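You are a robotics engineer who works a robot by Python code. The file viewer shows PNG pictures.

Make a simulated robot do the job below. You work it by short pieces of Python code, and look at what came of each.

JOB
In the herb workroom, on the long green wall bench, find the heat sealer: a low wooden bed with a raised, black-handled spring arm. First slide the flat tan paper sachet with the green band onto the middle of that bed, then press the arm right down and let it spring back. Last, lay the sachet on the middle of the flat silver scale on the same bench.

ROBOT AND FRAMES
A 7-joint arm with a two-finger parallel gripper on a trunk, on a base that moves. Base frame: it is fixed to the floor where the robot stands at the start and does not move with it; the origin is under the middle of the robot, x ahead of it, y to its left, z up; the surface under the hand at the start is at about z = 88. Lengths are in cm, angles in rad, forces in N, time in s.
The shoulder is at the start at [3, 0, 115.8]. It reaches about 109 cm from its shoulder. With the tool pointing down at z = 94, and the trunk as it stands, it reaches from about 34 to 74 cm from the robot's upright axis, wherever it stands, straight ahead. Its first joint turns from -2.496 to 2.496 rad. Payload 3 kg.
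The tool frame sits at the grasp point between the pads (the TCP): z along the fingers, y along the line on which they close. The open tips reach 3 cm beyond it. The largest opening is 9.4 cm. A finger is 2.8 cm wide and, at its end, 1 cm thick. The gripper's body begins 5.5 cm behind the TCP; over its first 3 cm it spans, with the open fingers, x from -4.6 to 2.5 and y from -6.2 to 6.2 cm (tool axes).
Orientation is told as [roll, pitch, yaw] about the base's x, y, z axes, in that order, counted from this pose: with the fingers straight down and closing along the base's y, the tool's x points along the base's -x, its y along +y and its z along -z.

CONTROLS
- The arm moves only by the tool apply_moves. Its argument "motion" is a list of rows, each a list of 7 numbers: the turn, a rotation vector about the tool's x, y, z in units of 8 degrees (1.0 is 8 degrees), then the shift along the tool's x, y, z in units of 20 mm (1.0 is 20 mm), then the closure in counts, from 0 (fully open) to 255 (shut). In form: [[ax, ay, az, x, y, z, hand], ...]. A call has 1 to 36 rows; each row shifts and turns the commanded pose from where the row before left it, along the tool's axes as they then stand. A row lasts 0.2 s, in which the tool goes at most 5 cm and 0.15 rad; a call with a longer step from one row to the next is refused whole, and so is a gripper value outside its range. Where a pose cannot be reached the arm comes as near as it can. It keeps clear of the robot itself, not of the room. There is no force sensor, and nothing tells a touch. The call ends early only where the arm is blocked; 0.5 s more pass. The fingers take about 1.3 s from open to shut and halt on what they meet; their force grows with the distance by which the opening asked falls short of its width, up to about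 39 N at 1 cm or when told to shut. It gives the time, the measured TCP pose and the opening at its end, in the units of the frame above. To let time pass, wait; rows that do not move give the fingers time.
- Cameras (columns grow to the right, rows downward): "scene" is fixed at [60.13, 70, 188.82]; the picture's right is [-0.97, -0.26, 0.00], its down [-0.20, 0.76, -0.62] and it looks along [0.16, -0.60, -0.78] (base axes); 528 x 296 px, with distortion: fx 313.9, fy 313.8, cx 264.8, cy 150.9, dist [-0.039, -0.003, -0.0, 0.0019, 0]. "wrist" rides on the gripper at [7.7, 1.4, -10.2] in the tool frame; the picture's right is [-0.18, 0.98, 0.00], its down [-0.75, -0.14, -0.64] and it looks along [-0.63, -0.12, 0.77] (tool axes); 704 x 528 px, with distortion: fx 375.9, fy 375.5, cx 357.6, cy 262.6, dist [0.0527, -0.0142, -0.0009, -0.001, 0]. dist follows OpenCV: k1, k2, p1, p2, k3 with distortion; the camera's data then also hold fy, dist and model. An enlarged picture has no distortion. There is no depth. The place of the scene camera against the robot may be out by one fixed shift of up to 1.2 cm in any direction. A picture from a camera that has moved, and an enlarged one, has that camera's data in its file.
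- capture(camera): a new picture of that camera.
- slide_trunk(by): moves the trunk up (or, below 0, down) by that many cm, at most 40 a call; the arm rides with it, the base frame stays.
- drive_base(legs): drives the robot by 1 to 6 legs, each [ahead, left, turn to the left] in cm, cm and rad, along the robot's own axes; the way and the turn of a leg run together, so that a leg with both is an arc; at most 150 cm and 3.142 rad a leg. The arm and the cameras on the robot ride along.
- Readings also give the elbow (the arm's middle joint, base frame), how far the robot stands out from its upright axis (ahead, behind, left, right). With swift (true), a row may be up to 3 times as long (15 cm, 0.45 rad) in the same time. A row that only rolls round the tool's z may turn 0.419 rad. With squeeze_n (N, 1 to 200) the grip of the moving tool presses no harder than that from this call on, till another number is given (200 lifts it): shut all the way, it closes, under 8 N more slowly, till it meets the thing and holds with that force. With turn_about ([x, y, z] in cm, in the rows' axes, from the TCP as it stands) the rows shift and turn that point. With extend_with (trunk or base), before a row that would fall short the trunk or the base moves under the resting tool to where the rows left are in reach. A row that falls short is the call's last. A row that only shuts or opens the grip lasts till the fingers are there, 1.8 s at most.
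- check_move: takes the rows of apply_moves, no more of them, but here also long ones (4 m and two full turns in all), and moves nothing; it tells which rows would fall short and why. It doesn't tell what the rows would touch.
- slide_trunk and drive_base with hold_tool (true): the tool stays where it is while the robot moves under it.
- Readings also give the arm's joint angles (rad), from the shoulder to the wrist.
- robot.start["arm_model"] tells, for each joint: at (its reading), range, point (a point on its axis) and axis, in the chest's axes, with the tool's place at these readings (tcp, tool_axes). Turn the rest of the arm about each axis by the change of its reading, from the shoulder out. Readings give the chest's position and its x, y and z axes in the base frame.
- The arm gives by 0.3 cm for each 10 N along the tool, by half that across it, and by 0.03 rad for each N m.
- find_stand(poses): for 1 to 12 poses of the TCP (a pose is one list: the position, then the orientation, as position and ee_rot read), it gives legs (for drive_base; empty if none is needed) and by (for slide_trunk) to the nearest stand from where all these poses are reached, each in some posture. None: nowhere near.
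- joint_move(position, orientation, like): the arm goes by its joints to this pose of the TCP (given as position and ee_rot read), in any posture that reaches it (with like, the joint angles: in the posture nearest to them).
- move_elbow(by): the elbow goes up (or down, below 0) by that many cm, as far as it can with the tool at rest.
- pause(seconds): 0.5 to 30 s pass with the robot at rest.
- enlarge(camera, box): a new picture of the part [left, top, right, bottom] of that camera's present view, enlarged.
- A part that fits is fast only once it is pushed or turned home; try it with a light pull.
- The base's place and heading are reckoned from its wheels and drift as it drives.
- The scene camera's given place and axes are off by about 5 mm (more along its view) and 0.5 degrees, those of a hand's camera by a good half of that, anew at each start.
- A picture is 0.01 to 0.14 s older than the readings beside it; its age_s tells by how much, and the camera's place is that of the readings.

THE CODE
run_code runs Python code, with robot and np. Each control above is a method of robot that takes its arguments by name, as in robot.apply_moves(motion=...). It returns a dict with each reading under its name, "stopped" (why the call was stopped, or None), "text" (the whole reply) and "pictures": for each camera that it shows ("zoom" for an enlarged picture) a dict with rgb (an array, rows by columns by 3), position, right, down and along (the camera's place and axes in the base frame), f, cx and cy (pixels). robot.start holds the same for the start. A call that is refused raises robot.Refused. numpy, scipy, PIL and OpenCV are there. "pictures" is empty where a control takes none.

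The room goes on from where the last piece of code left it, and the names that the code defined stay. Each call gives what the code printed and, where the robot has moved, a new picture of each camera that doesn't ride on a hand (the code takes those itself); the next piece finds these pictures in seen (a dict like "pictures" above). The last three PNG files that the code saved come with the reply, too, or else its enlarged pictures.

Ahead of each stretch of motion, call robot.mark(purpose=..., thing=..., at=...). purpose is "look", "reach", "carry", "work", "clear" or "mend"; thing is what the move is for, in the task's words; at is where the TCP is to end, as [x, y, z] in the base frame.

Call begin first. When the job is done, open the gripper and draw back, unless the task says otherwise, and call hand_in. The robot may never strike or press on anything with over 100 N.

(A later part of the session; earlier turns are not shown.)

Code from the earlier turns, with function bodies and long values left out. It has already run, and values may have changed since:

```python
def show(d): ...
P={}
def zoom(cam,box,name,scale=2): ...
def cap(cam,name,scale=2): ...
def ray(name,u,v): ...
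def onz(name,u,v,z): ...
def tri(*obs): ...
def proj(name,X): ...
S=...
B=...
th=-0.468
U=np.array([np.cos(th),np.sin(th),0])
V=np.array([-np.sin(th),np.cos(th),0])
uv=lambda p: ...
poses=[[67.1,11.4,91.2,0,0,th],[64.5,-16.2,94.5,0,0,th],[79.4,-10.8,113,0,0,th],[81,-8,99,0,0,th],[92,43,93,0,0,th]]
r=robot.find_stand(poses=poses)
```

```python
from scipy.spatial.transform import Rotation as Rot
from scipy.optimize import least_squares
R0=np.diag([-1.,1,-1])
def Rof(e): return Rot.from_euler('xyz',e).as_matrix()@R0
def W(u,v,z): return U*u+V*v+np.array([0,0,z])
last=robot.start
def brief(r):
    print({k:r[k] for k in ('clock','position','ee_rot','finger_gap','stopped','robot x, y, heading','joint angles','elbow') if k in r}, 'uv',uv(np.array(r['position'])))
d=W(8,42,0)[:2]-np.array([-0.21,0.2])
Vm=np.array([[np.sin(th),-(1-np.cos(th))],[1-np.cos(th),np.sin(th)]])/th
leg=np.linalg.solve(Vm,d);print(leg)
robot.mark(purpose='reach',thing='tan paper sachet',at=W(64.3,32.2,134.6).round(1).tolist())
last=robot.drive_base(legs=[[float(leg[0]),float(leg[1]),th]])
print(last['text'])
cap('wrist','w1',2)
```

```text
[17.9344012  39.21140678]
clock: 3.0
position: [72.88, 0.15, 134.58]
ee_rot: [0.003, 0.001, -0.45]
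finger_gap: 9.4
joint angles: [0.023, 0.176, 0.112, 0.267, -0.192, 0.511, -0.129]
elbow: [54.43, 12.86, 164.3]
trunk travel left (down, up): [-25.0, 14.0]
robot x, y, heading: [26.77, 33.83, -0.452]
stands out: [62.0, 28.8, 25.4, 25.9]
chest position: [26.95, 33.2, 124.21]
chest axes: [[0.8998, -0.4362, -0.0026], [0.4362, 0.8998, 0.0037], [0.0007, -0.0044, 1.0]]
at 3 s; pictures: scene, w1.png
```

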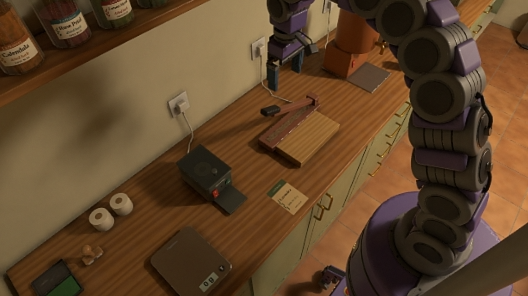

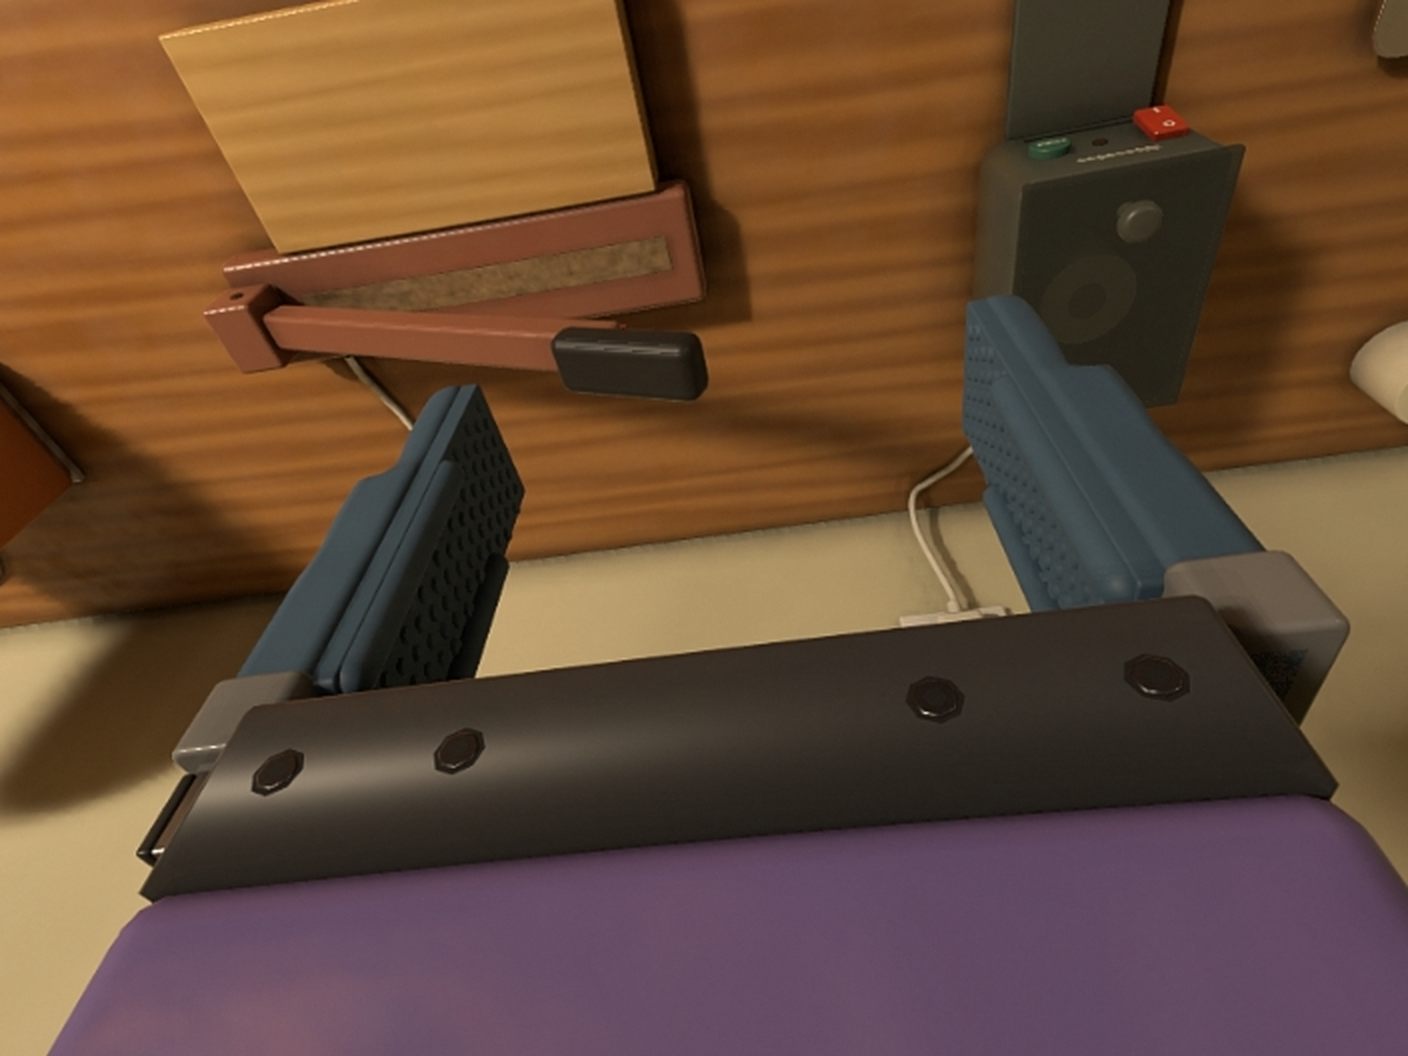

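```python
r1=last
zoom('wrist',[70,0,370,225],'w1_seal',2)
zoom('scene',[255,45,325,100],'s1_hand',2.5)
zoom('wrist',[180,120,560,320],'w1_fing',2)
```

```text
w1_seal 895.1 670.3 611.5 (1408, 1050)
s1_hand 1675.5 129.2 568.3 (1320, 740)
w1_fing 705.5 328.9 341.3 (1408, 1050)
at 3 s; pictures: w1_seal.png, s1_hand.png, w1_fing.png
```

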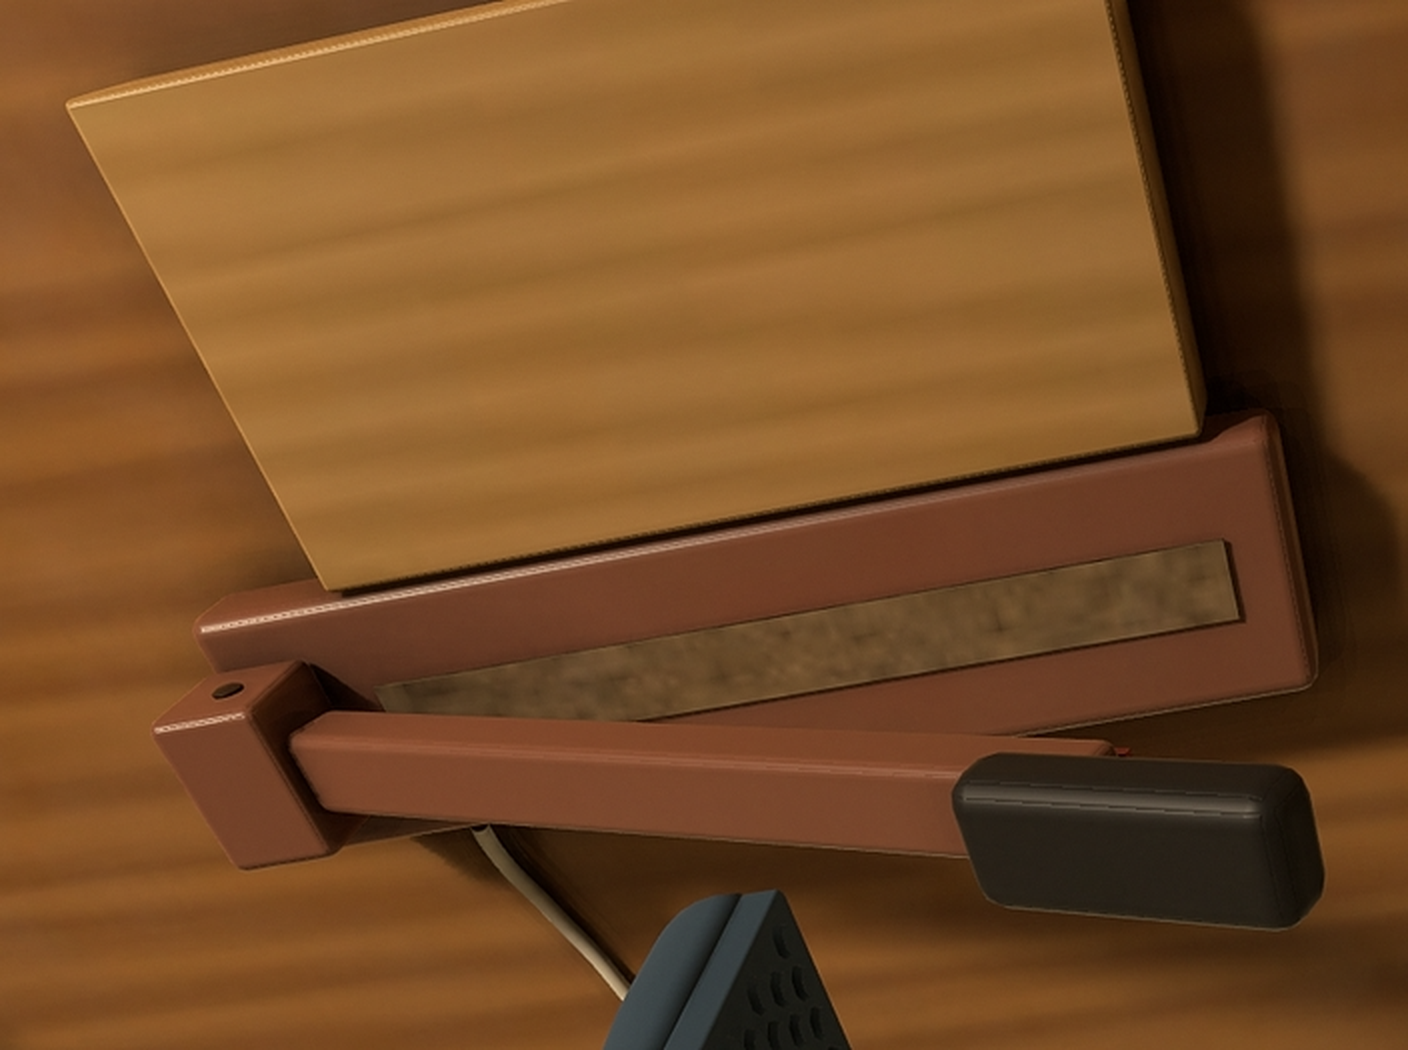

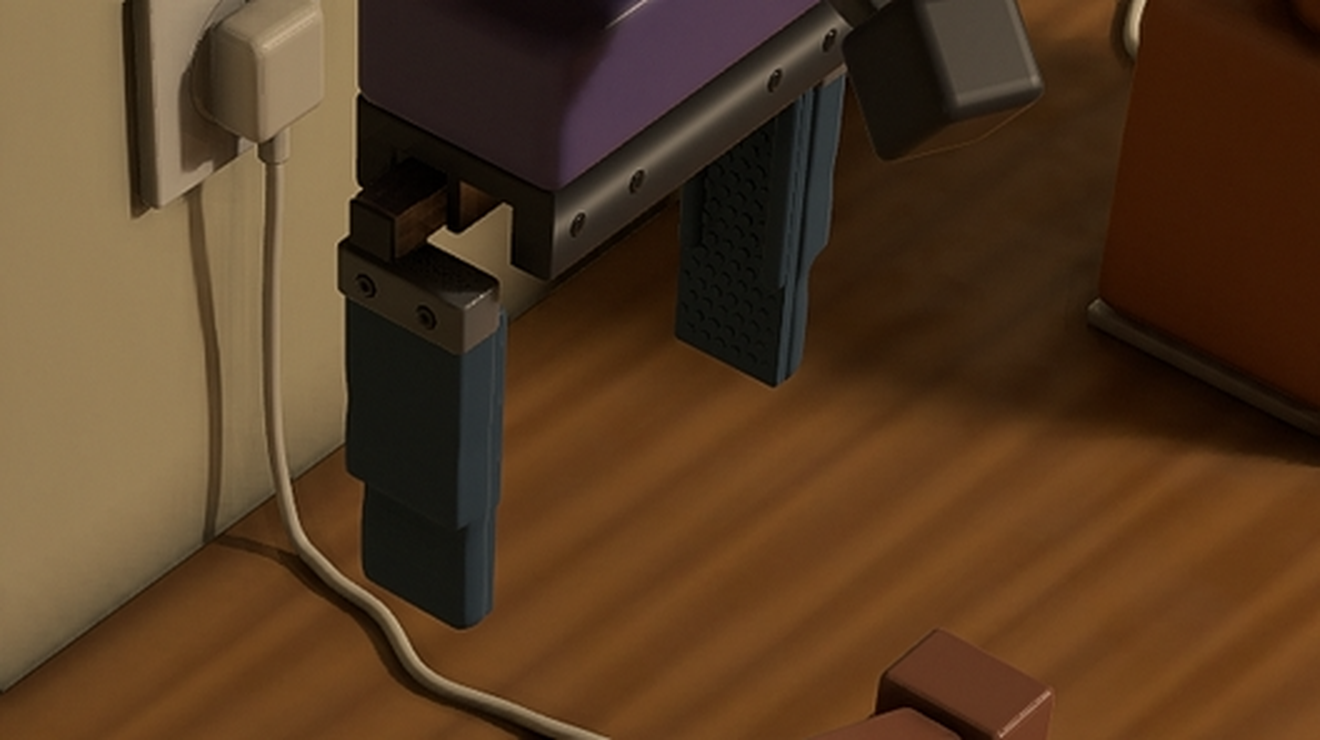

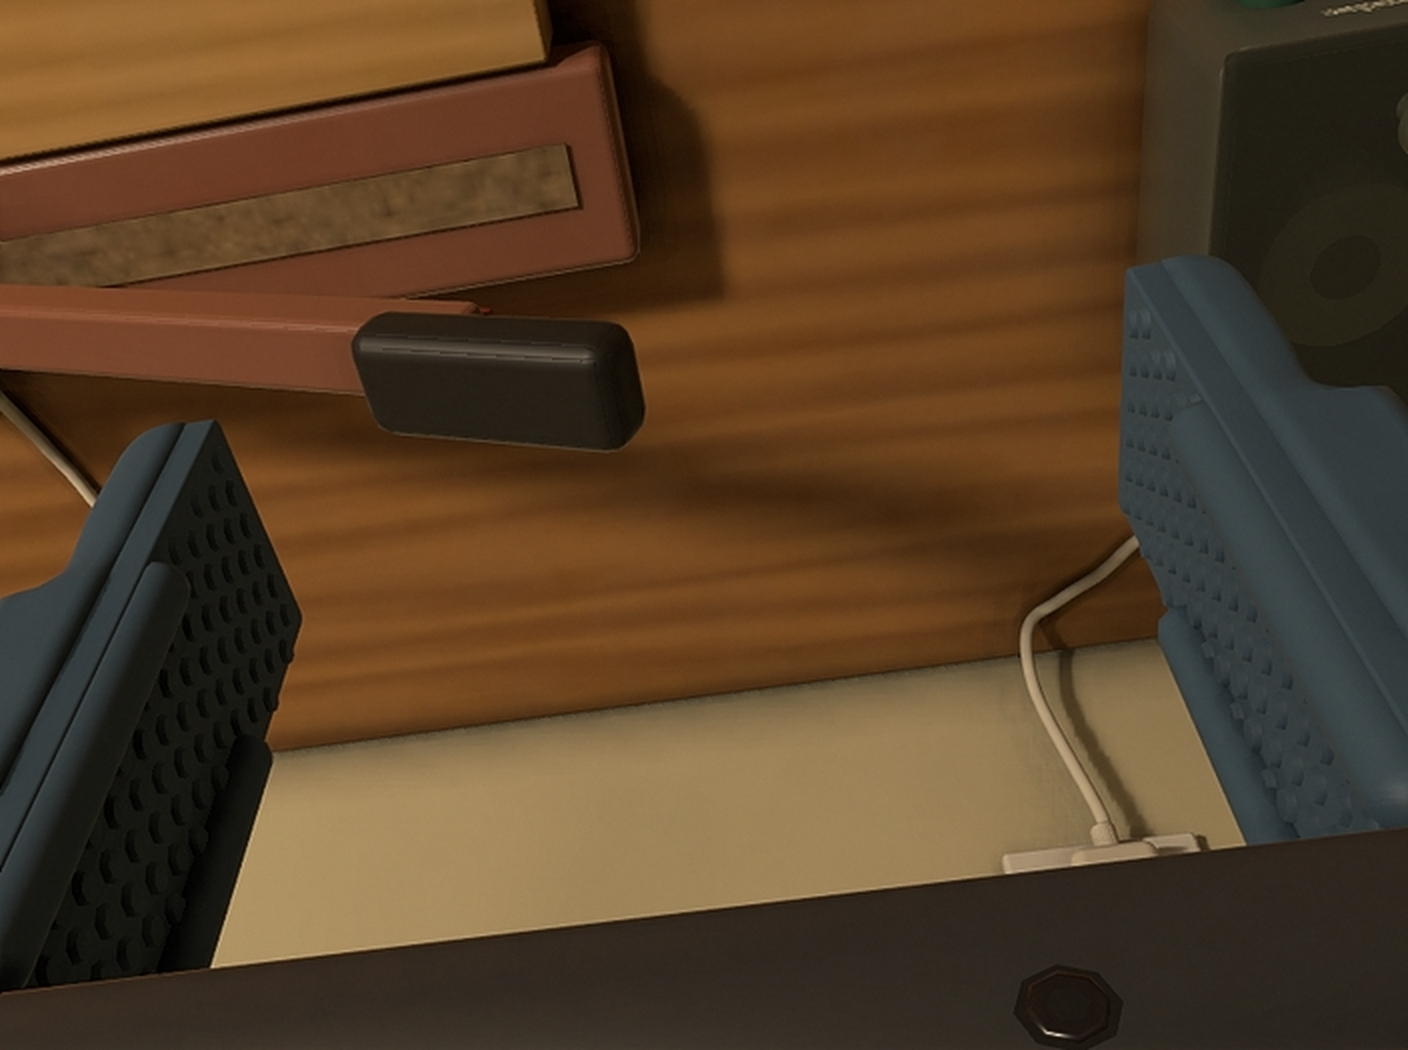

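```python
def T(r): return np.array(r['position']),Rof(r['ee_rot'])
p,R=T(last)
tips={(1,-1):(216,420),(-1,-1):(301,622),(1,1):(1126,269),(-1,1):(1119,510)}
for (sx,sy),px in tips.items():
    o,d=ray('w1_fing',*px); o=R.T@(o-p); d=R.T@d
    print((sx,sy),proj('w1_fing',p+R@np.array([1.4*sx,4.7*sy,3])).round(),px,(o+d*(3-o[2])/d[2]).round(2))
print('cam in tool',o)
for sx,px in ((1,(777,387)),(-1,(676,336))):
    print(proj('s1_hand',p+R@np.array([1.4*sx,-4.7,3])).round(),px)
print(tri(('w1_seal',67,103),('w_seal',396,86)),tri(('w1_seal',327,590),('w_seal',374,437)),tri(('w1_seal',1200,434),('w_seal',1004,610)),tri(('w1_seal',1224,541),('w_seal',980,670)),tri(('w1_seal',228,690),('w_seal',274,478)))

from scipy.interpolate import CubicSpline, PchipInterpolator
from scipy.spatial.transform import Slerp
def rows_from(poses,start):
    p,R=start; out=[]
    for q,Q,g in poses:
        rv=Rot.from_matrix(R.T@Q).as_rotvec()/np.deg2rad(8)
        sh=R.T@(q-p)/2
        out.append([float(x) for x in (*rv,*sh)]+[int(round(g))]); p,R=q,Q
    return out
def path(start,wps,n,g0,g1=None,Rend=None,ease=True):
    p,R=start
    pts=np.array([p]+[np.array(w,float) for w in wps])
    s=np.r_[0,np.cumsum(np.linalg.norm(np.diff(pts,axis=0),axis=1)+1e-6)]
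    f=PchipInterpolator(s,pts,axis=0)
    Rend=R if Rend is None else Rend
    sl=Slerp([0,1],Rot.from_matrix([R,Rend]))
    g1=g0 if g1 is None else g1
    t=np.arange(1,n+1)/n
    if ease: t=0.35*t+0.65*(3*t**2-2*t**3)
    t=np.clip(t,0,1)
    return [(f(x*s[-1]),sl(x).as_matrix(),g0+(g1-g0)*x) for x in t]
Rd=Rof([0,0,th])
for tgt in ([W(54.7,40.4,104)],[W(54.7,40.4,104),W(54.7,40.4,91.3)],[W(64.9,14.6,94.5)],[W(76,29,113),W(76,32,99)],[W(62.7,80,93)]):
    ps=path(T(last),tgt,24,0,Rend=Rd)
    print(robot.check_move(motion=rows_from(ps,T(last)))['text'])
```

```text
(1, -1) [190. 435.] (216, 420) [ 1.52 -4.37  3.  ]
(-1, -1) [284. 640.] (301, 622) [-1.18 -4.41  3.  ]
(1, 1) [1099.  278.] (1126, 269) [1.44 4.95 3.  ]
(-1, 1) [1096.  516.] (1119, 510) [-1.37  4.94  3.  ]
cam in tool [  7.87882102   1.55999681 -10.10749174]
[784. 416.] (777, 387)
[682. 363.] (676, 336)
(array([ 52.83, -25.69,  90.67]), [0.05, 0.05]) (array([ 64.24, -31.63,  90.43]), [0.06, 0.06]) (array([76.5 , -7.38, 90.62]), [0.06, 0.06]) (array([79.32, -8.79, 90.5 ]), [0.03, 0.03]) (array([ 64.35, -35.21,  92.72]), [0.03, 0.03])
every row is in reach
every row is in reach
every row is in reach
every row is in reach
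every row is in reach
at 3 s; pictures: scene
```

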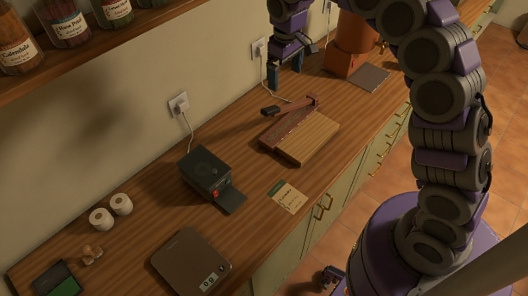

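```python
def go(poses,**kw):
    global last,cmd
    rows=rows_from(poses,T(last))
    last=robot.apply_moves(motion=rows,**kw)
    cmd=poses[-1]
    brief(last); print('err',(np.array(last['position'])-cmd[0]).round(2), Rot.from_matrix(Rof(last['ee_rot'])@cmd[1].T).as_rotvec().round(4))
    return last
robot.mark(purpose='reach',thing='tan paper sachet',at=W(54.7,40.4,91.2).round(1).tolist())
r2=go(path(T(last),[W(53,40.4,105)],11,0,Rend=Rd))
cap('wrist','w2',2)
```

```text
{'clock': 6.3, 'position': [65.67, 12.76, 105.05], 'ee_rot': [-0.004, 0.007, -0.47], 'finger_gap': 9.4, 'stopped': None, 'robot x, y, heading': [26.85, 33.95, -0.455], 'joint angles': [0.038, 0.215, 0.026, 0.545, -0.14, 0.108, 0.08], 'elbow': [59.79, 15.52, 150.64]} uv [ 52.9  41.  105. ]
err [0.14 0.61 0.05] [-0.0004  0.0081 -0.002 ]
at 6 s; pictures: scene, w2.png
```

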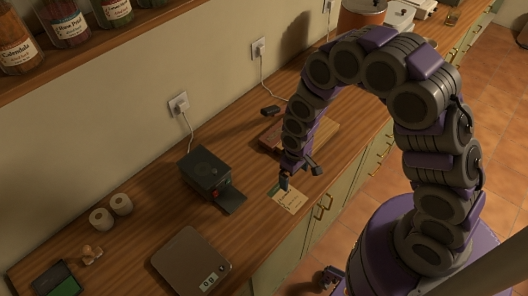

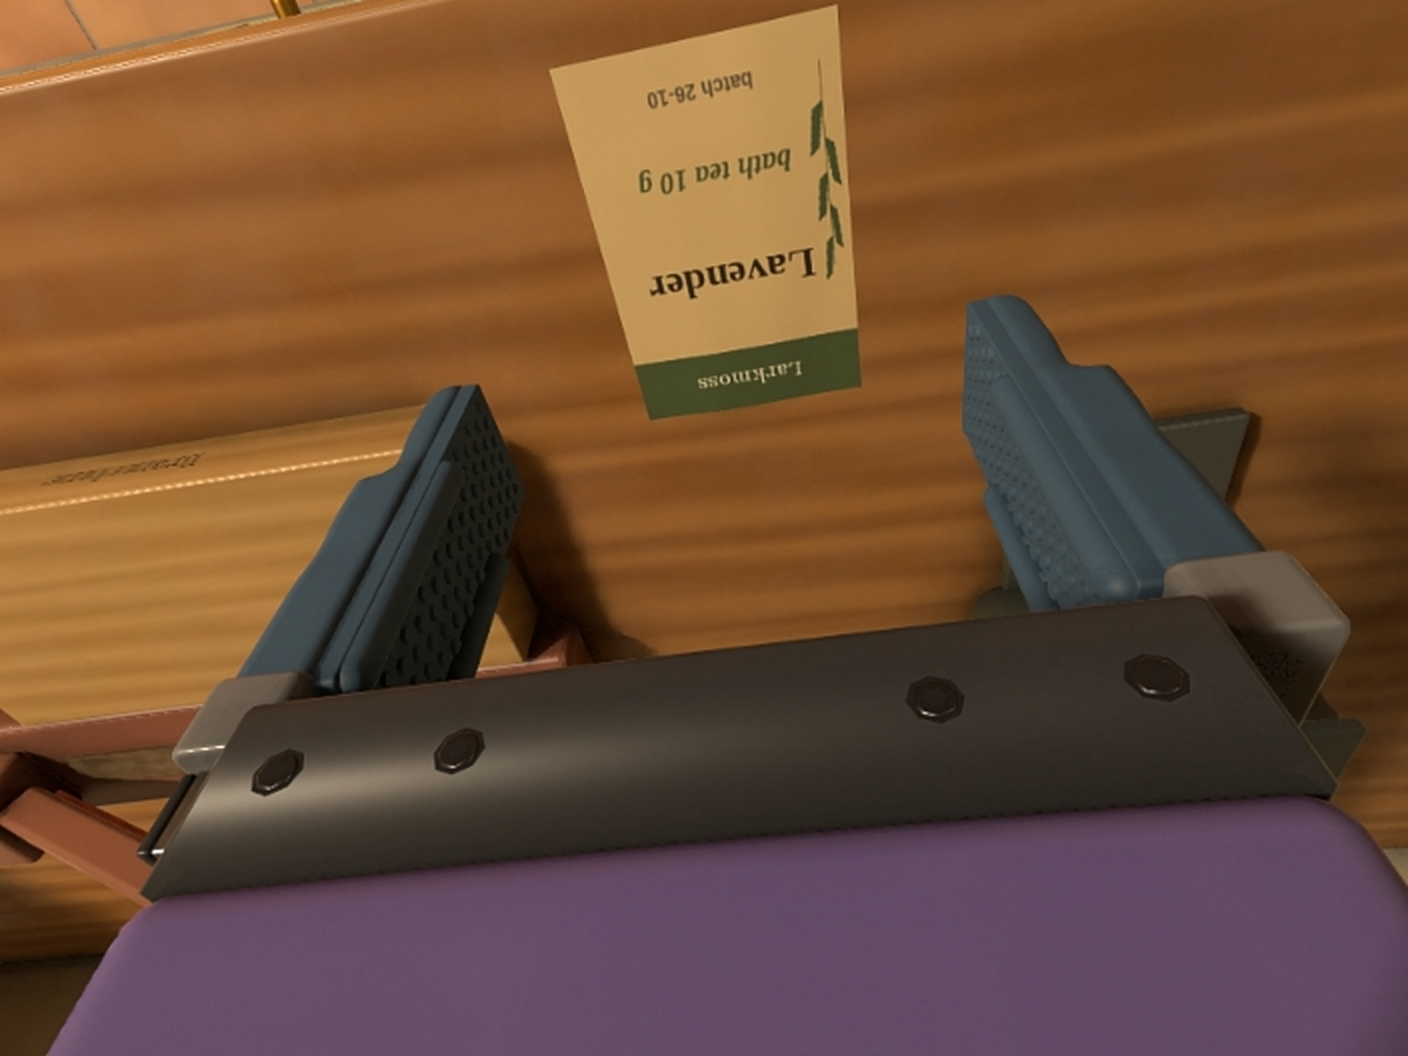

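```python
print(last['text'])
zoom('wrist',[210,0,500,218],'w2_sach',2)
zoom('scene',[255,150,335,220],'s2_hand',2.5)
for z in (87.5,88,88.5,89):
    c=[onz('w2',*q,z) for q in [(650,419),(861,386),(837,5),(550,69)]]
    print(z,[uv(x) for x in c],np.linalg.norm(c[0]-c[1]).round(2),np.linalg.norm(c[2]-c[3]).round(2),np.linalg.norm(c[1]-c[2]).round(2),np.linalg.norm(c[0]-c[3]).round(2))
```

```text
clock: 6.3
position: [65.67, 12.76, 105.05]
ee_rot: [-0.004, 0.007, -0.47]
finger_gap: 9.4
joint angles: [0.038, 0.215, 0.026, 0.545, -0.14, 0.108, 0.08]
elbow: [59.79, 15.52, 150.64]
joints allow a turn about the tool's z of: [3.84, -3.84]
trunk travel left (down, up): [-25.0, 14.0]
robot x, y, heading: [26.85, 33.95, -0.455]
stands out: [49.1, 28.9, 25.4, 25.9]
chest position: [27.09, 33.75, 124.26]
chest axes: [[0.8998, -0.4362, -0.0021], [0.4362, 0.8998, -0.0003], [0.002, -0.0007, 1.0]]
w2_sach 920.2 357.8 630.7 (1408, 1050)
s2_hand 1324.7 136.2 3.5 (1320, 740)
87.5 [array([61.3, 36.4, 87.5]), array([61.3, 45.4, 87.5]), array([48.3, 45.4, 87.5]), array([48.3, 36.4, 87.5])] 8.98 9.02 13.01 12.97
88 [array([61. , 36.5, 88. ]), array([61. , 45.3, 88. ]), array([48.3, 45.4, 88. ]), array([48.2, 36.5, 88. ])] 8.82 8.86 12.78 12.74
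88.5 [array([60.7, 36.6, 88.5]), array([60.7, 45.3, 88.5]), array([48.2, 45.3, 88.5]), array([48.2, 36.6, 88.5])] 8.66 8.69 12.54 12.51
89 [array([60.4, 36.7, 89. ]), array([60.5, 45.2, 89. ]), array([48.1, 45.3, 89. ]), array([48.1, 36.7, 89. ])] 8.5 8.53 12.31 12.27
at 6 s; pictures: w2_sach.png, s2_hand.png
```

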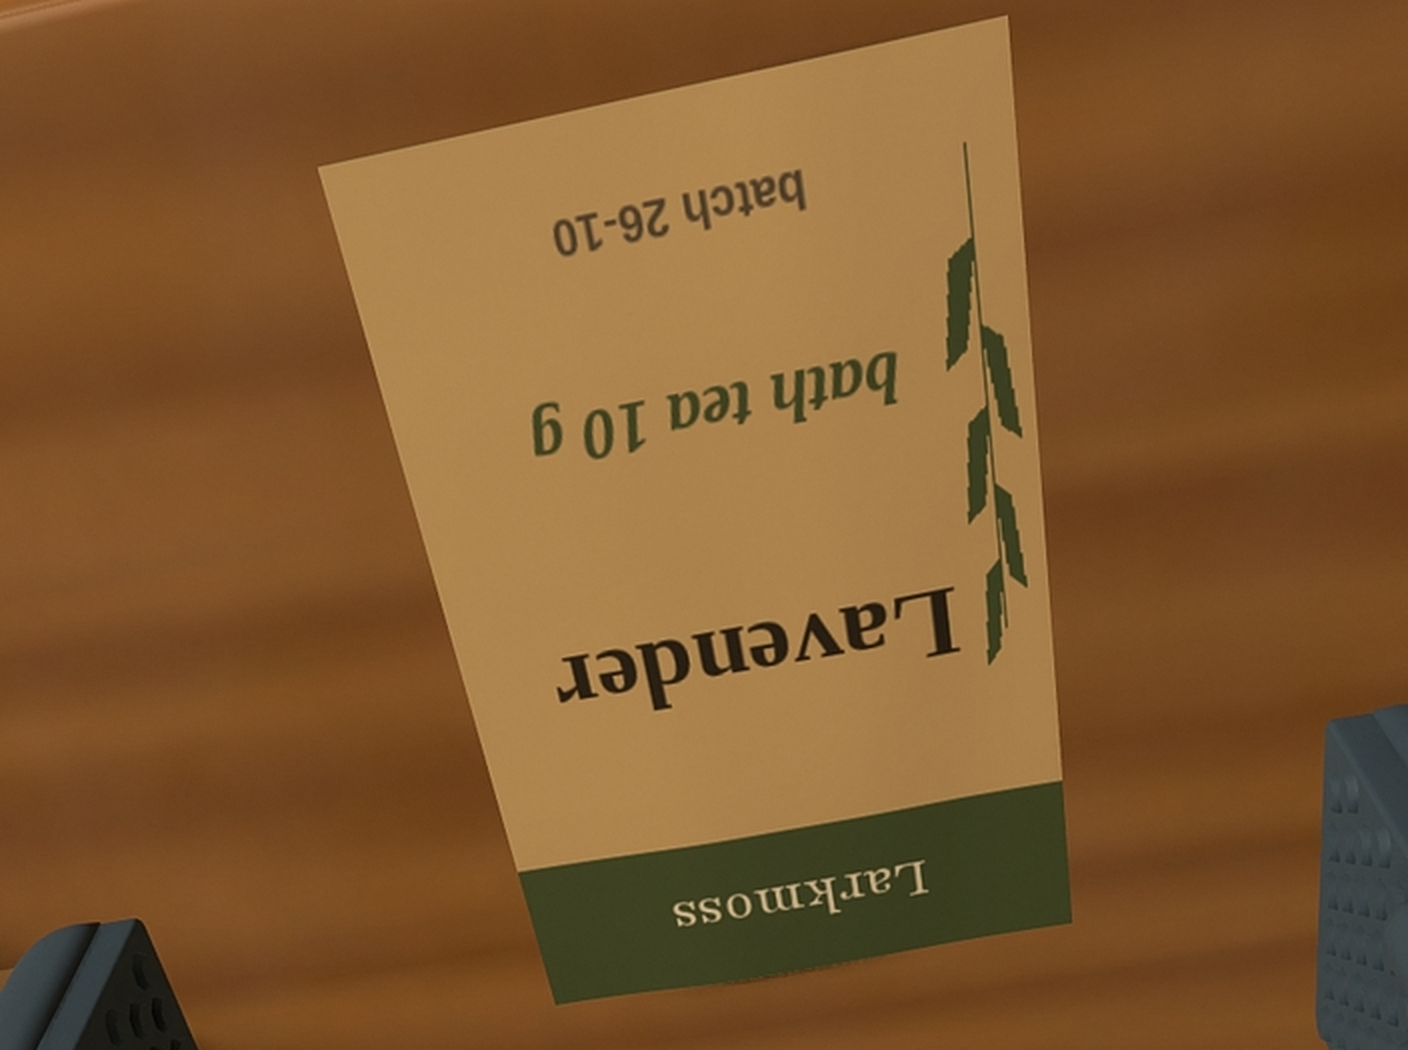

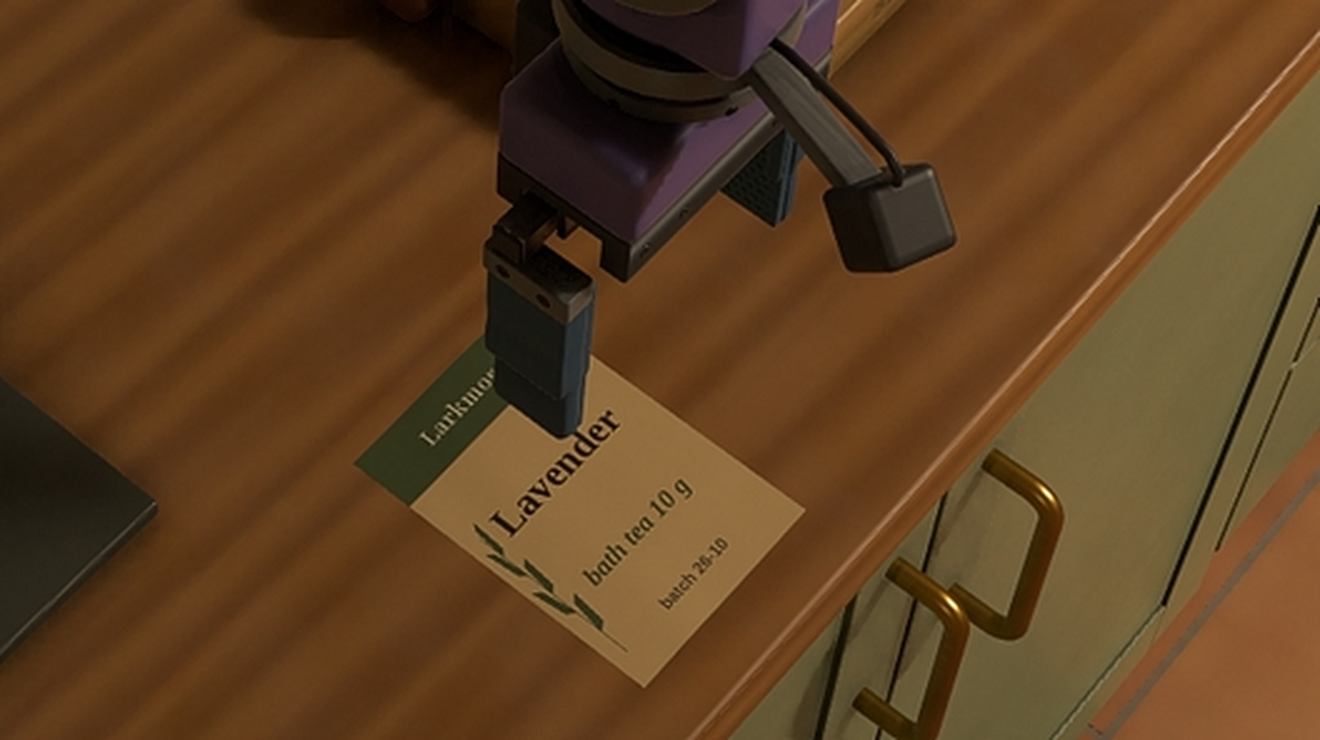

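```python
r3=go(path(T(last),[W(54.6,40.6,94.6)],7,0,Rend=Rd))
cap('wrist','w3',2)
zoom('wrist',[150,0,570,315],'w3_sach',2)
zoom('scene',[255,160,325,220],'s3_hand',2.5)
print(last['text'])
```

```text
{'clock': 8.2, 'position': [66.95, 11.59, 94.81], 'ee_rot': [0.001, -0.003, -0.468], 'finger_gap': 9.4, 'stopped': None, 'robot x, y, heading': [26.85, 33.94, -0.455], 'joint angles': [0.054, 0.316, 0.017, 0.515, -0.141, 0.042, 0.075], 'elbow': [64.45, 12.52, 140.64]} uv [54.5 40.5 94.8]
err [-0.09 -0.01  0.21] [-0.0005 -0.0031  0.    ]
w3_sach 637.9 347.4 435.8 (1408, 1050)
s3_hand 1543.3 139.8 -44.7 (1320, 740)
clock: 8.2
position: [66.95, 11.59, 94.81]
ee_rot: [0.001, -0.003, -0.468]
finger_gap: 9.4
joint angles: [0.054, 0.316, 0.017, 0.515, -0.141, 0.042, 0.075]
elbow: [64.45, 12.52, 140.64]
joints allow a turn about the tool's z of: [4.014, -3.84]
trunk travel left (down, up): [-25.0, 14.0]
robot x, y, heading: [26.85, 33.94, -0.455]
stands out: [50.5, 28.8, 25.4, 25.9]
chest position: [27.11, 33.73, 124.26]
chest axes: [[0.8998, -0.4362, -0.0023], [0.4362, 0.8998, -0.0003], [0.0022, -0.0008, 1.0]]
at 8 s; pictures: scene, w3.png, w3_sach.png, s3_hand.png
```

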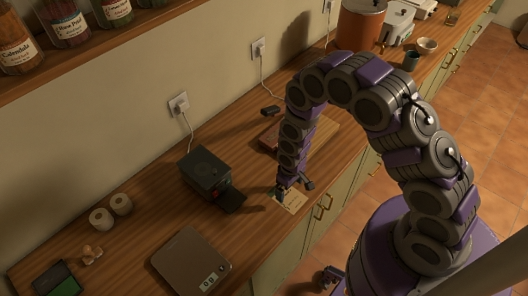

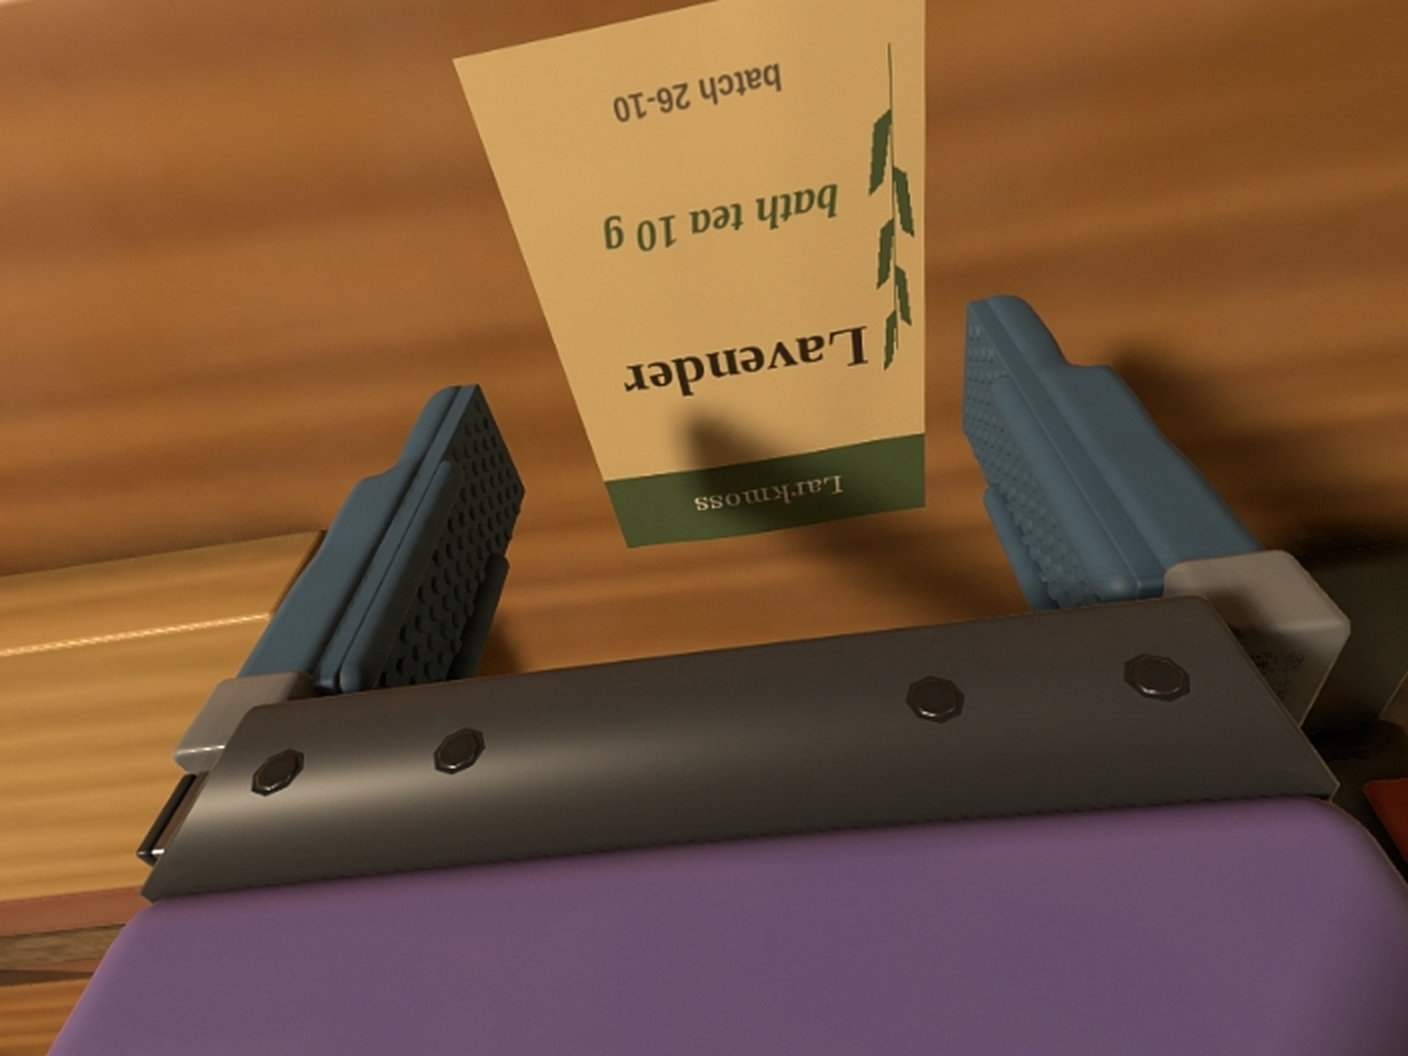

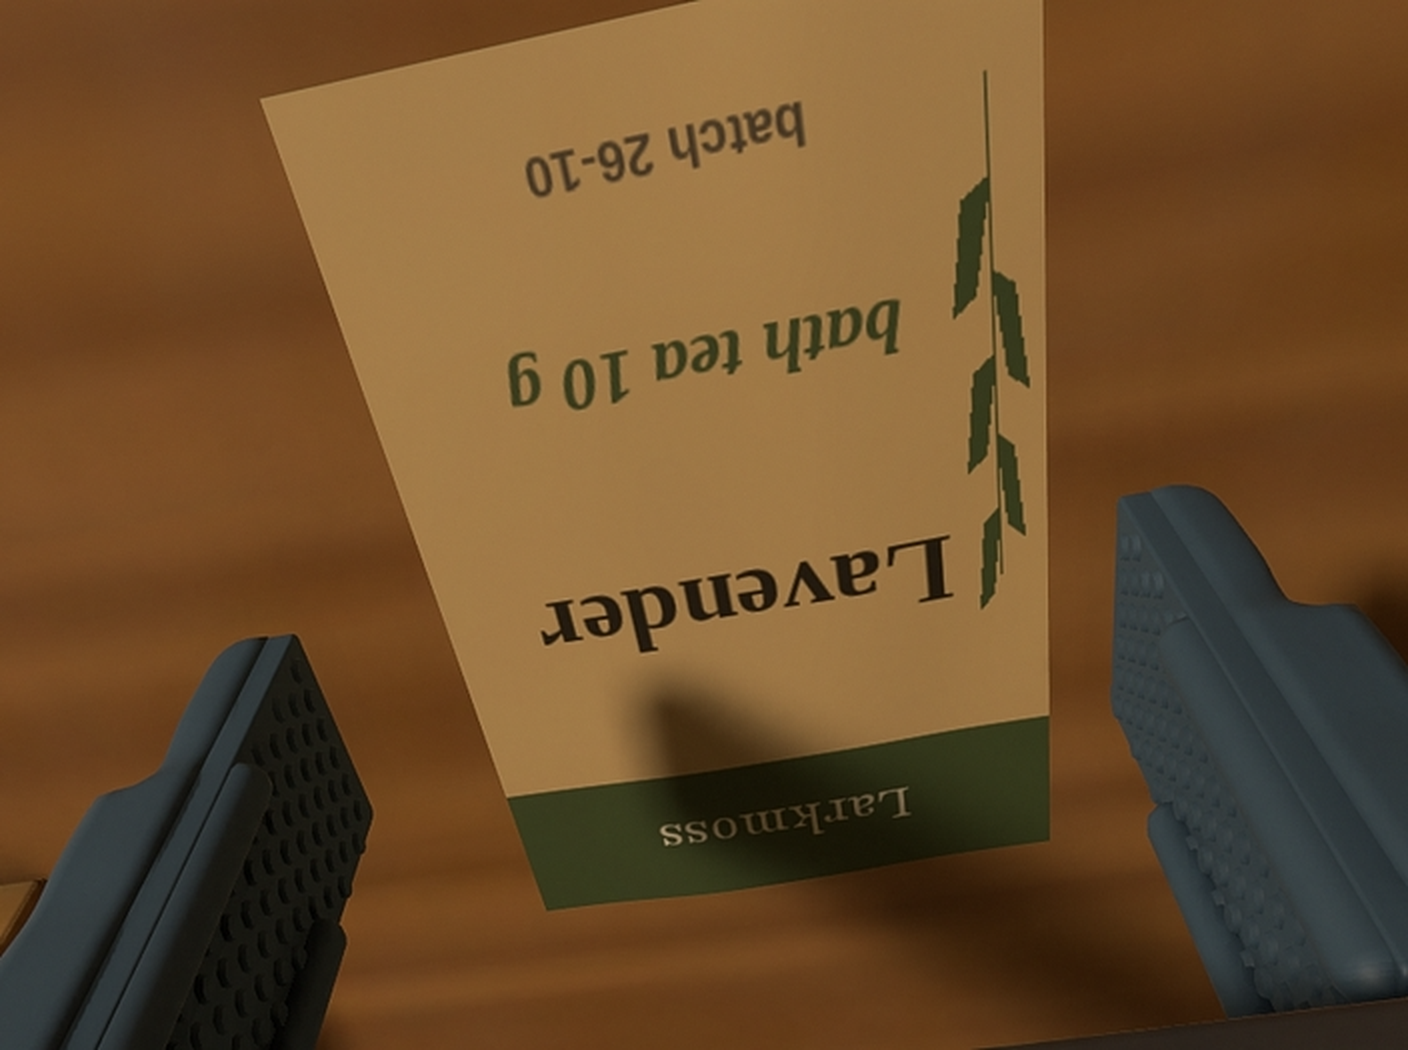

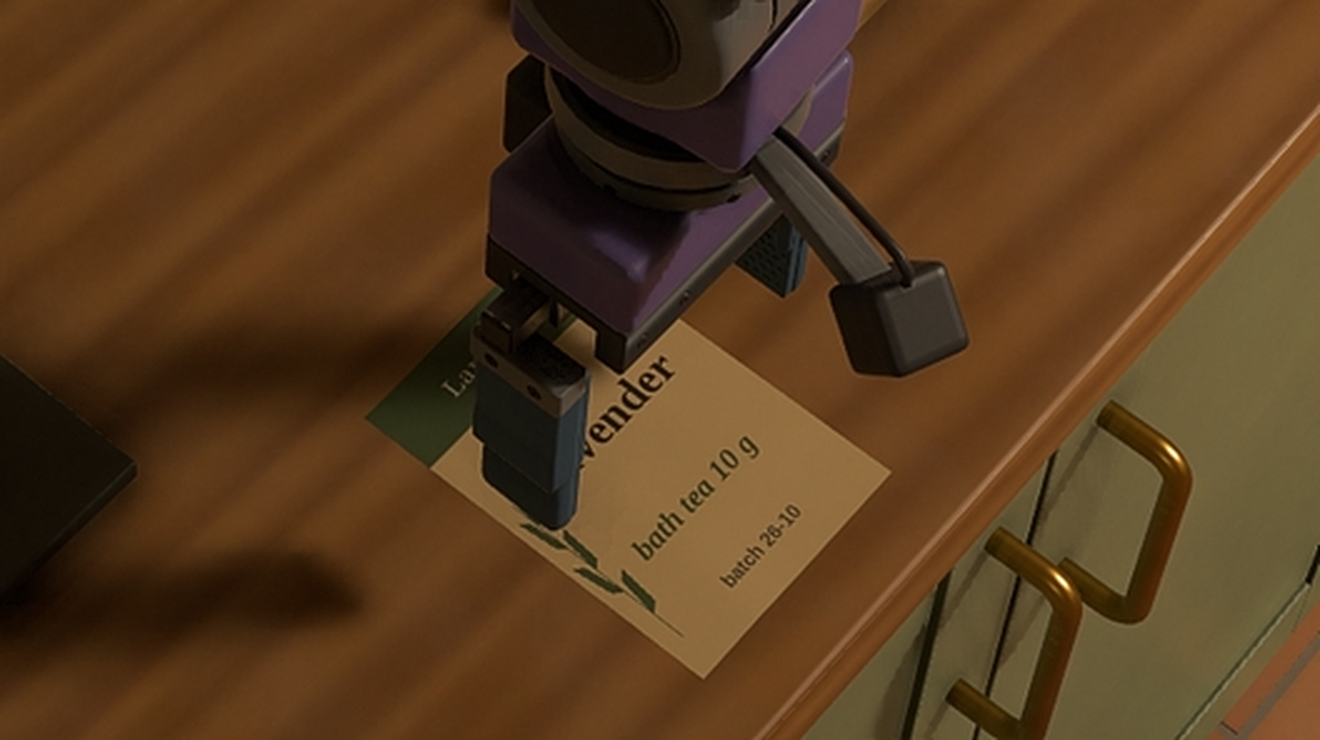

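```python
poses_r={'0':robot.start,'1':r1,'2':r2,'3':r3}
picpose={'w_sach':'0','w_seal':'0','w_scale':'0','w0':'0','w1':'1','w1_seal':'1','w1_fing':'1','w2':'2','w2_sach':'2','w3':'3','w3_sach':'3'}
OBS=[]
def add(pt,*obs):
    for n,u,v in obs: OBS.append((pt,n,u,v))
add('A',('s_sach',535,128),('w_sach',241,822),('w2_sach',555,1004),('w3_sach',547,910))
add('B',('s_sach',307,352),('w_sach',614,940),('w2_sach',1072,922),('w3_sach',1049,840))
add('C',('s_sach',713,666),('w_sach',999,290),('w2_sach',1008,15))
add('D',('s_sach',938,418),('w_sach',575,130),('w2_sach',318,167),('w3_sach',260,99))
add('gA',('s_sach',613,183),('w_sach',300,699),('w2_sach',518,872),('w3_sach',507,798))
add('gB',('s_sach',386,412),('w_sach',682,825),('w2_sach',1062,780),('w3_sach',1049,715))
add('stem',('s_sach',689,616),('w_sach',926,351),('w2_sach',964,142),('w3_sach',985,70))
add('b1',('s_seal',833,216),('w_seal',374,437),('w1_seal',327,590))
add('b2',('s_seal',1039,336),('w_seal',396,86),('w1_seal',67,103))
add('b3',('s_seal',710,660),('w_seal',1117,318))
add('b4',('s_seal',496,518),('w_seal',1004,610),('w1_seal',1200,434))
add('b3low',('s_seal',706,704),('w_seal',1106,290),('w3',326,530))
add('st1',('s_seal',447,486),('w_seal',980,670),('w1_seal',1224,541))
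add('st2',('s_seal',410,461),('w_seal',966,715),('w1_seal',1239,620))
add('piv',('s_seal',846,139),('w_seal',274,478),('w1_seal',228,690))
add('H',('s_scale',468,307),('w_scale',1205,730))
add('r',('s_scale',553,235),('w_scale',1103,705))
TOOLOBS=[('w1_fing','1',(1.4,-4.7,3),(216,420)),('w1_fing','1',(-1.4,-4.7,3),(301,622)),('w1_fing','1',(1.4,4.7,3),(1126,269)),('w1_fing','1',(-1.4,4.7,3),(1119,510)),
 ('s1_hand','1',(1.4,-4.7,3),(777,387)),('s1_hand','1',(-1.4,-4.7,3),(676,336)),('s2_hand','2',(1.4,-4.7,3),(776,227)),('s3_hand','3',(1.4,-4.7,3),(784,298))]
def solveBA(verbose=True):
    global BA
    names=sorted({o[0] for o in OBS}); pk=sorted(poses_r)
    X0=np.array([tri(*[(n,u,v) for p_,n,u,v in OBS if p_==k])[0] for k in names])
    rays={(n,u,v):ray(n,u,v) for _,n,u,v in OBS}
    for n,k,q,px in TOOLOBS: rays[(n,*px)]=ray(n,*px)
    TT={k:T(poses_r[k]) for k in pk}
    def unpack(x):
        return dict(wt=x[0:3],wr=x[3:6],st=x[6:9],sr=x[9:12],ot=x[12:15],fw=x[15],pn={k:x[16+6*i:22+6*i] for i,k in enumerate(pk)},X=dict(zip(names,x[16+6*len(pk):].reshape(-1,3))))
    def corr(b,n,o,d):
        if n[0]=='s':
            o=o+b['st']; d=Rot.from_rotvec(b['sr']).apply(d); pre=True
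        else:
            k=picpose[n]; p,R=TT[k]; pn=b['pn'][k]
            ot=R.T@(o-p)+b['wt']; dt=Rot.from_rotvec(b['wr']).apply(R.T@d)
            R2=Rot.from_rotvec(pn[3:]).as_matrix()@R
            o=p+pn[:3]+R2@ot; d=R2@dt; pre=(k=='0')
        if pre:
            Q=Rot.from_rotvec([0,0,b['ot'][2]]); c=np.array([26.8,33.9,0])
            o=Q.apply(o-c)+c+np.r_[b['ot'][:2],0]; d=Q.apply(d)
        return o,d
    def res(x):
        b=unpack(x); r=[]
        def one(n,o,d,X,sig):
            o,d=corr(b,n,o,d); e=X-o; L=np.linalg.norm(e); e=e/L
            s=np.hypot(1.5/(P[n]['f']*P[n]['scale']),sig/L)
            r.extend(np.cross(e,d)/s)
        for pt,n,u,v in OBS: one(n,*rays[(n,u,v)],b['X'][pt],0.015 if pt in('A','B','C','D','gA','gB','stem') else 0.1)
        for n,k,q,px in TOOLOBS:
            p,R=TT[k]; pn=b['pn'][k]; q=np.array(q,float); q[0]*=b['fw']
            one(n,*rays[(n,*px)],p+pn[:3]+Rot.from_rotvec(pn[3:]).as_matrix()@R@q,0.04)
        r.extend(b['wt']/0.25); r.extend(b['wr']/0.004); r.extend(b['st']/0.8); r.extend(b['sr']/0.007); r.extend(b['ot']/np.array([1,1,0.02])); r.append((b['fw']-1)/0.05)
        for k in pk: r.extend(b['pn'][k]/np.array([.04,.04,.04,.0015,.0015,.0015]))
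        X=b['X']
        for grp,s in ((('A','B','C','D','gA','gB'),0.03),(('b1','b2','b3','b4'),0.05),(('H','r'),0.03),(('st1','st2'),0.03)):
            z=np.array([X[g][2] for g in grp]); r.extend((z-z.mean())/s)
        return np.array(r)
    x0=np.r_[np.zeros(15),1,np.zeros(6*len(pk)),X0.ravel()]
    sol=least_squares(res,x0,loss='soft_l1',f_scale=2)
    b=unpack(sol.x); cov=np.linalg.pinv(sol.jac.T@sol.jac); sd=unpack(np.sqrt(np.diag(cov)))
    BA=b; BA['corr']=lambda n,o,d:corr(b,n,o,d)
    if verbose:
        print('cost',sol.cost,len(sol.fun))
        for k in ('wt','wr','st','sr','ot','fw'): print(k,np.round(b[k],4),np.round(sd[k],4))
        for k in pk: print(k,b['pn'][k].round(3))
        for k in names: X=b['X'][k]; print(k,np.array([X@U,X@V,X[2]]).round(2),sd['X'][k].round(2))
    return b
b=solveBA()
X=b['X']; print(np.linalg.norm(X['A']-X['B']),np.linalg.norm(X['C']-X['D']),np.linalg.norm(X['A']-X['D']))
p,R=T(last)
for k in 'ABCD': print(k,(R.T@(X[k]-p)).round(2))
```

```text
cost 12.834313523332964 240
wt [-0.0234 -0.2324 -0.0263] [0.049  0.0478 0.0642]
wr [ 0.0029 -0.0026 -0.0032] [0.002  0.0021 0.0028]
st [0.0212 0.0435 0.0066] [0.3537 0.3318 0.1882]
sr [ 0.0073 -0.0022 -0.0055] [0.0028 0.002  0.0033]
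ot [-0.0579 -0.2184  0.0025] [0.1488 0.1723 0.0025]
fw 0.9819 0.0153
0 [-0.    -0.     0.009  0.    -0.     0.   ]
1 [ 0.003  0.005 -0.011 -0.001 -0.     0.   ]
2 [ 0.009 -0.024  0.004  0.    -0.    -0.   ]
3 [-0.012  0.018 -0.002  0.     0.     0.   ]
A [61.42 36.15 87.67] [0.06 0.06 0.1 ]
B [61.41 45.12 87.66] [0.07 0.06 0.1 ]
C [48.42 45.11 87.65] [0.06 0.05 0.1 ]
D [48.45 36.1  87.66] [0.05 0.06 0.1 ]
H [70.91 82.72 89.32] [0.18 0.17 0.2 ]
b1 [71.76  0.72 91.28] [0.15 0.16 0.18]
b2 [59.08  0.75 91.28] [0.14 0.15 0.18]
b3 [59.08 27.48 91.28] [0.11 0.11 0.18]
b3low [59.02 27.5  87.78] [0.1  0.12 0.19]
b4 [71.71 27.6  91.28] [0.12 0.11 0.18]
gA [58.83 36.13 87.67] [0.06 0.06 0.1 ]
gB [58.8  45.12 87.66] [0.06 0.06 0.1 ]
piv [73.48 -2.37 93.5 ] [0.16 0.27 0.36]
r [70.91 78.91 89.32] [0.17 0.16 0.2 ]
st1 [74.78 27.63 91.28] [0.12 0.12 0.19]
st2 [77.16 27.67 91.28] [0.13 0.12 0.19]
stem [49.69 44.44 87.6 ] [0.06 0.05 0.12]
8.973721178226707 9.013635466352152 12.976961998141874
A [-6.88 -4.4   7.16]
B [-6.86  4.57  7.17]
C [6.13 4.56 7.14]
D [ 6.1  -4.46  7.13]
at 8 s; pictures: none, as the robot has not moved
```

```python
r4=go(path(T(last),[W(54.85,40.62,91.0)],5,0,Rend=Rd))
cap('wrist','w4',2)
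zoom('wrist',[150,0,570,315],'w4_sach',2)
zoom('scene',[262,175,312,217],'s4_hand',2.5)
p,R=T(last)
for k in 'ABCD': print(k,(R.T@(X[k]-p)).round(2))
```

```text
{'clock': 9.4, 'position': [67.39, 11.49, 91.07], 'ee_rot': [0.003, -0.003, -0.468], 'finger_gap': 9.4, 'stopped': None, 'robot x, y, heading': [26.84, 33.95, -0.455], 'joint angles': [0.052, 0.353, 0.012, 0.501, -0.136, 0.026, 0.079], 'elbow': [65.37, 12.26, 137.45]} uv [55.  40.7 91.1]
err [ 0.11 -0.02  0.07] [ 0.0013 -0.004   0.    ]
w4_sach 637.9 347.4 435.8 (1408, 1050)
s4_hand 2204.2 107.9 -169.4 (1320, 740)
A [-6.45 -4.52  3.41]
B [-6.44  4.46  3.44]
C [6.55 4.44 3.41]
D [ 6.52 -4.57  3.38]
at 9 s; pictures: scene, w4.png, w4_sach.png, s4_hand.png
```

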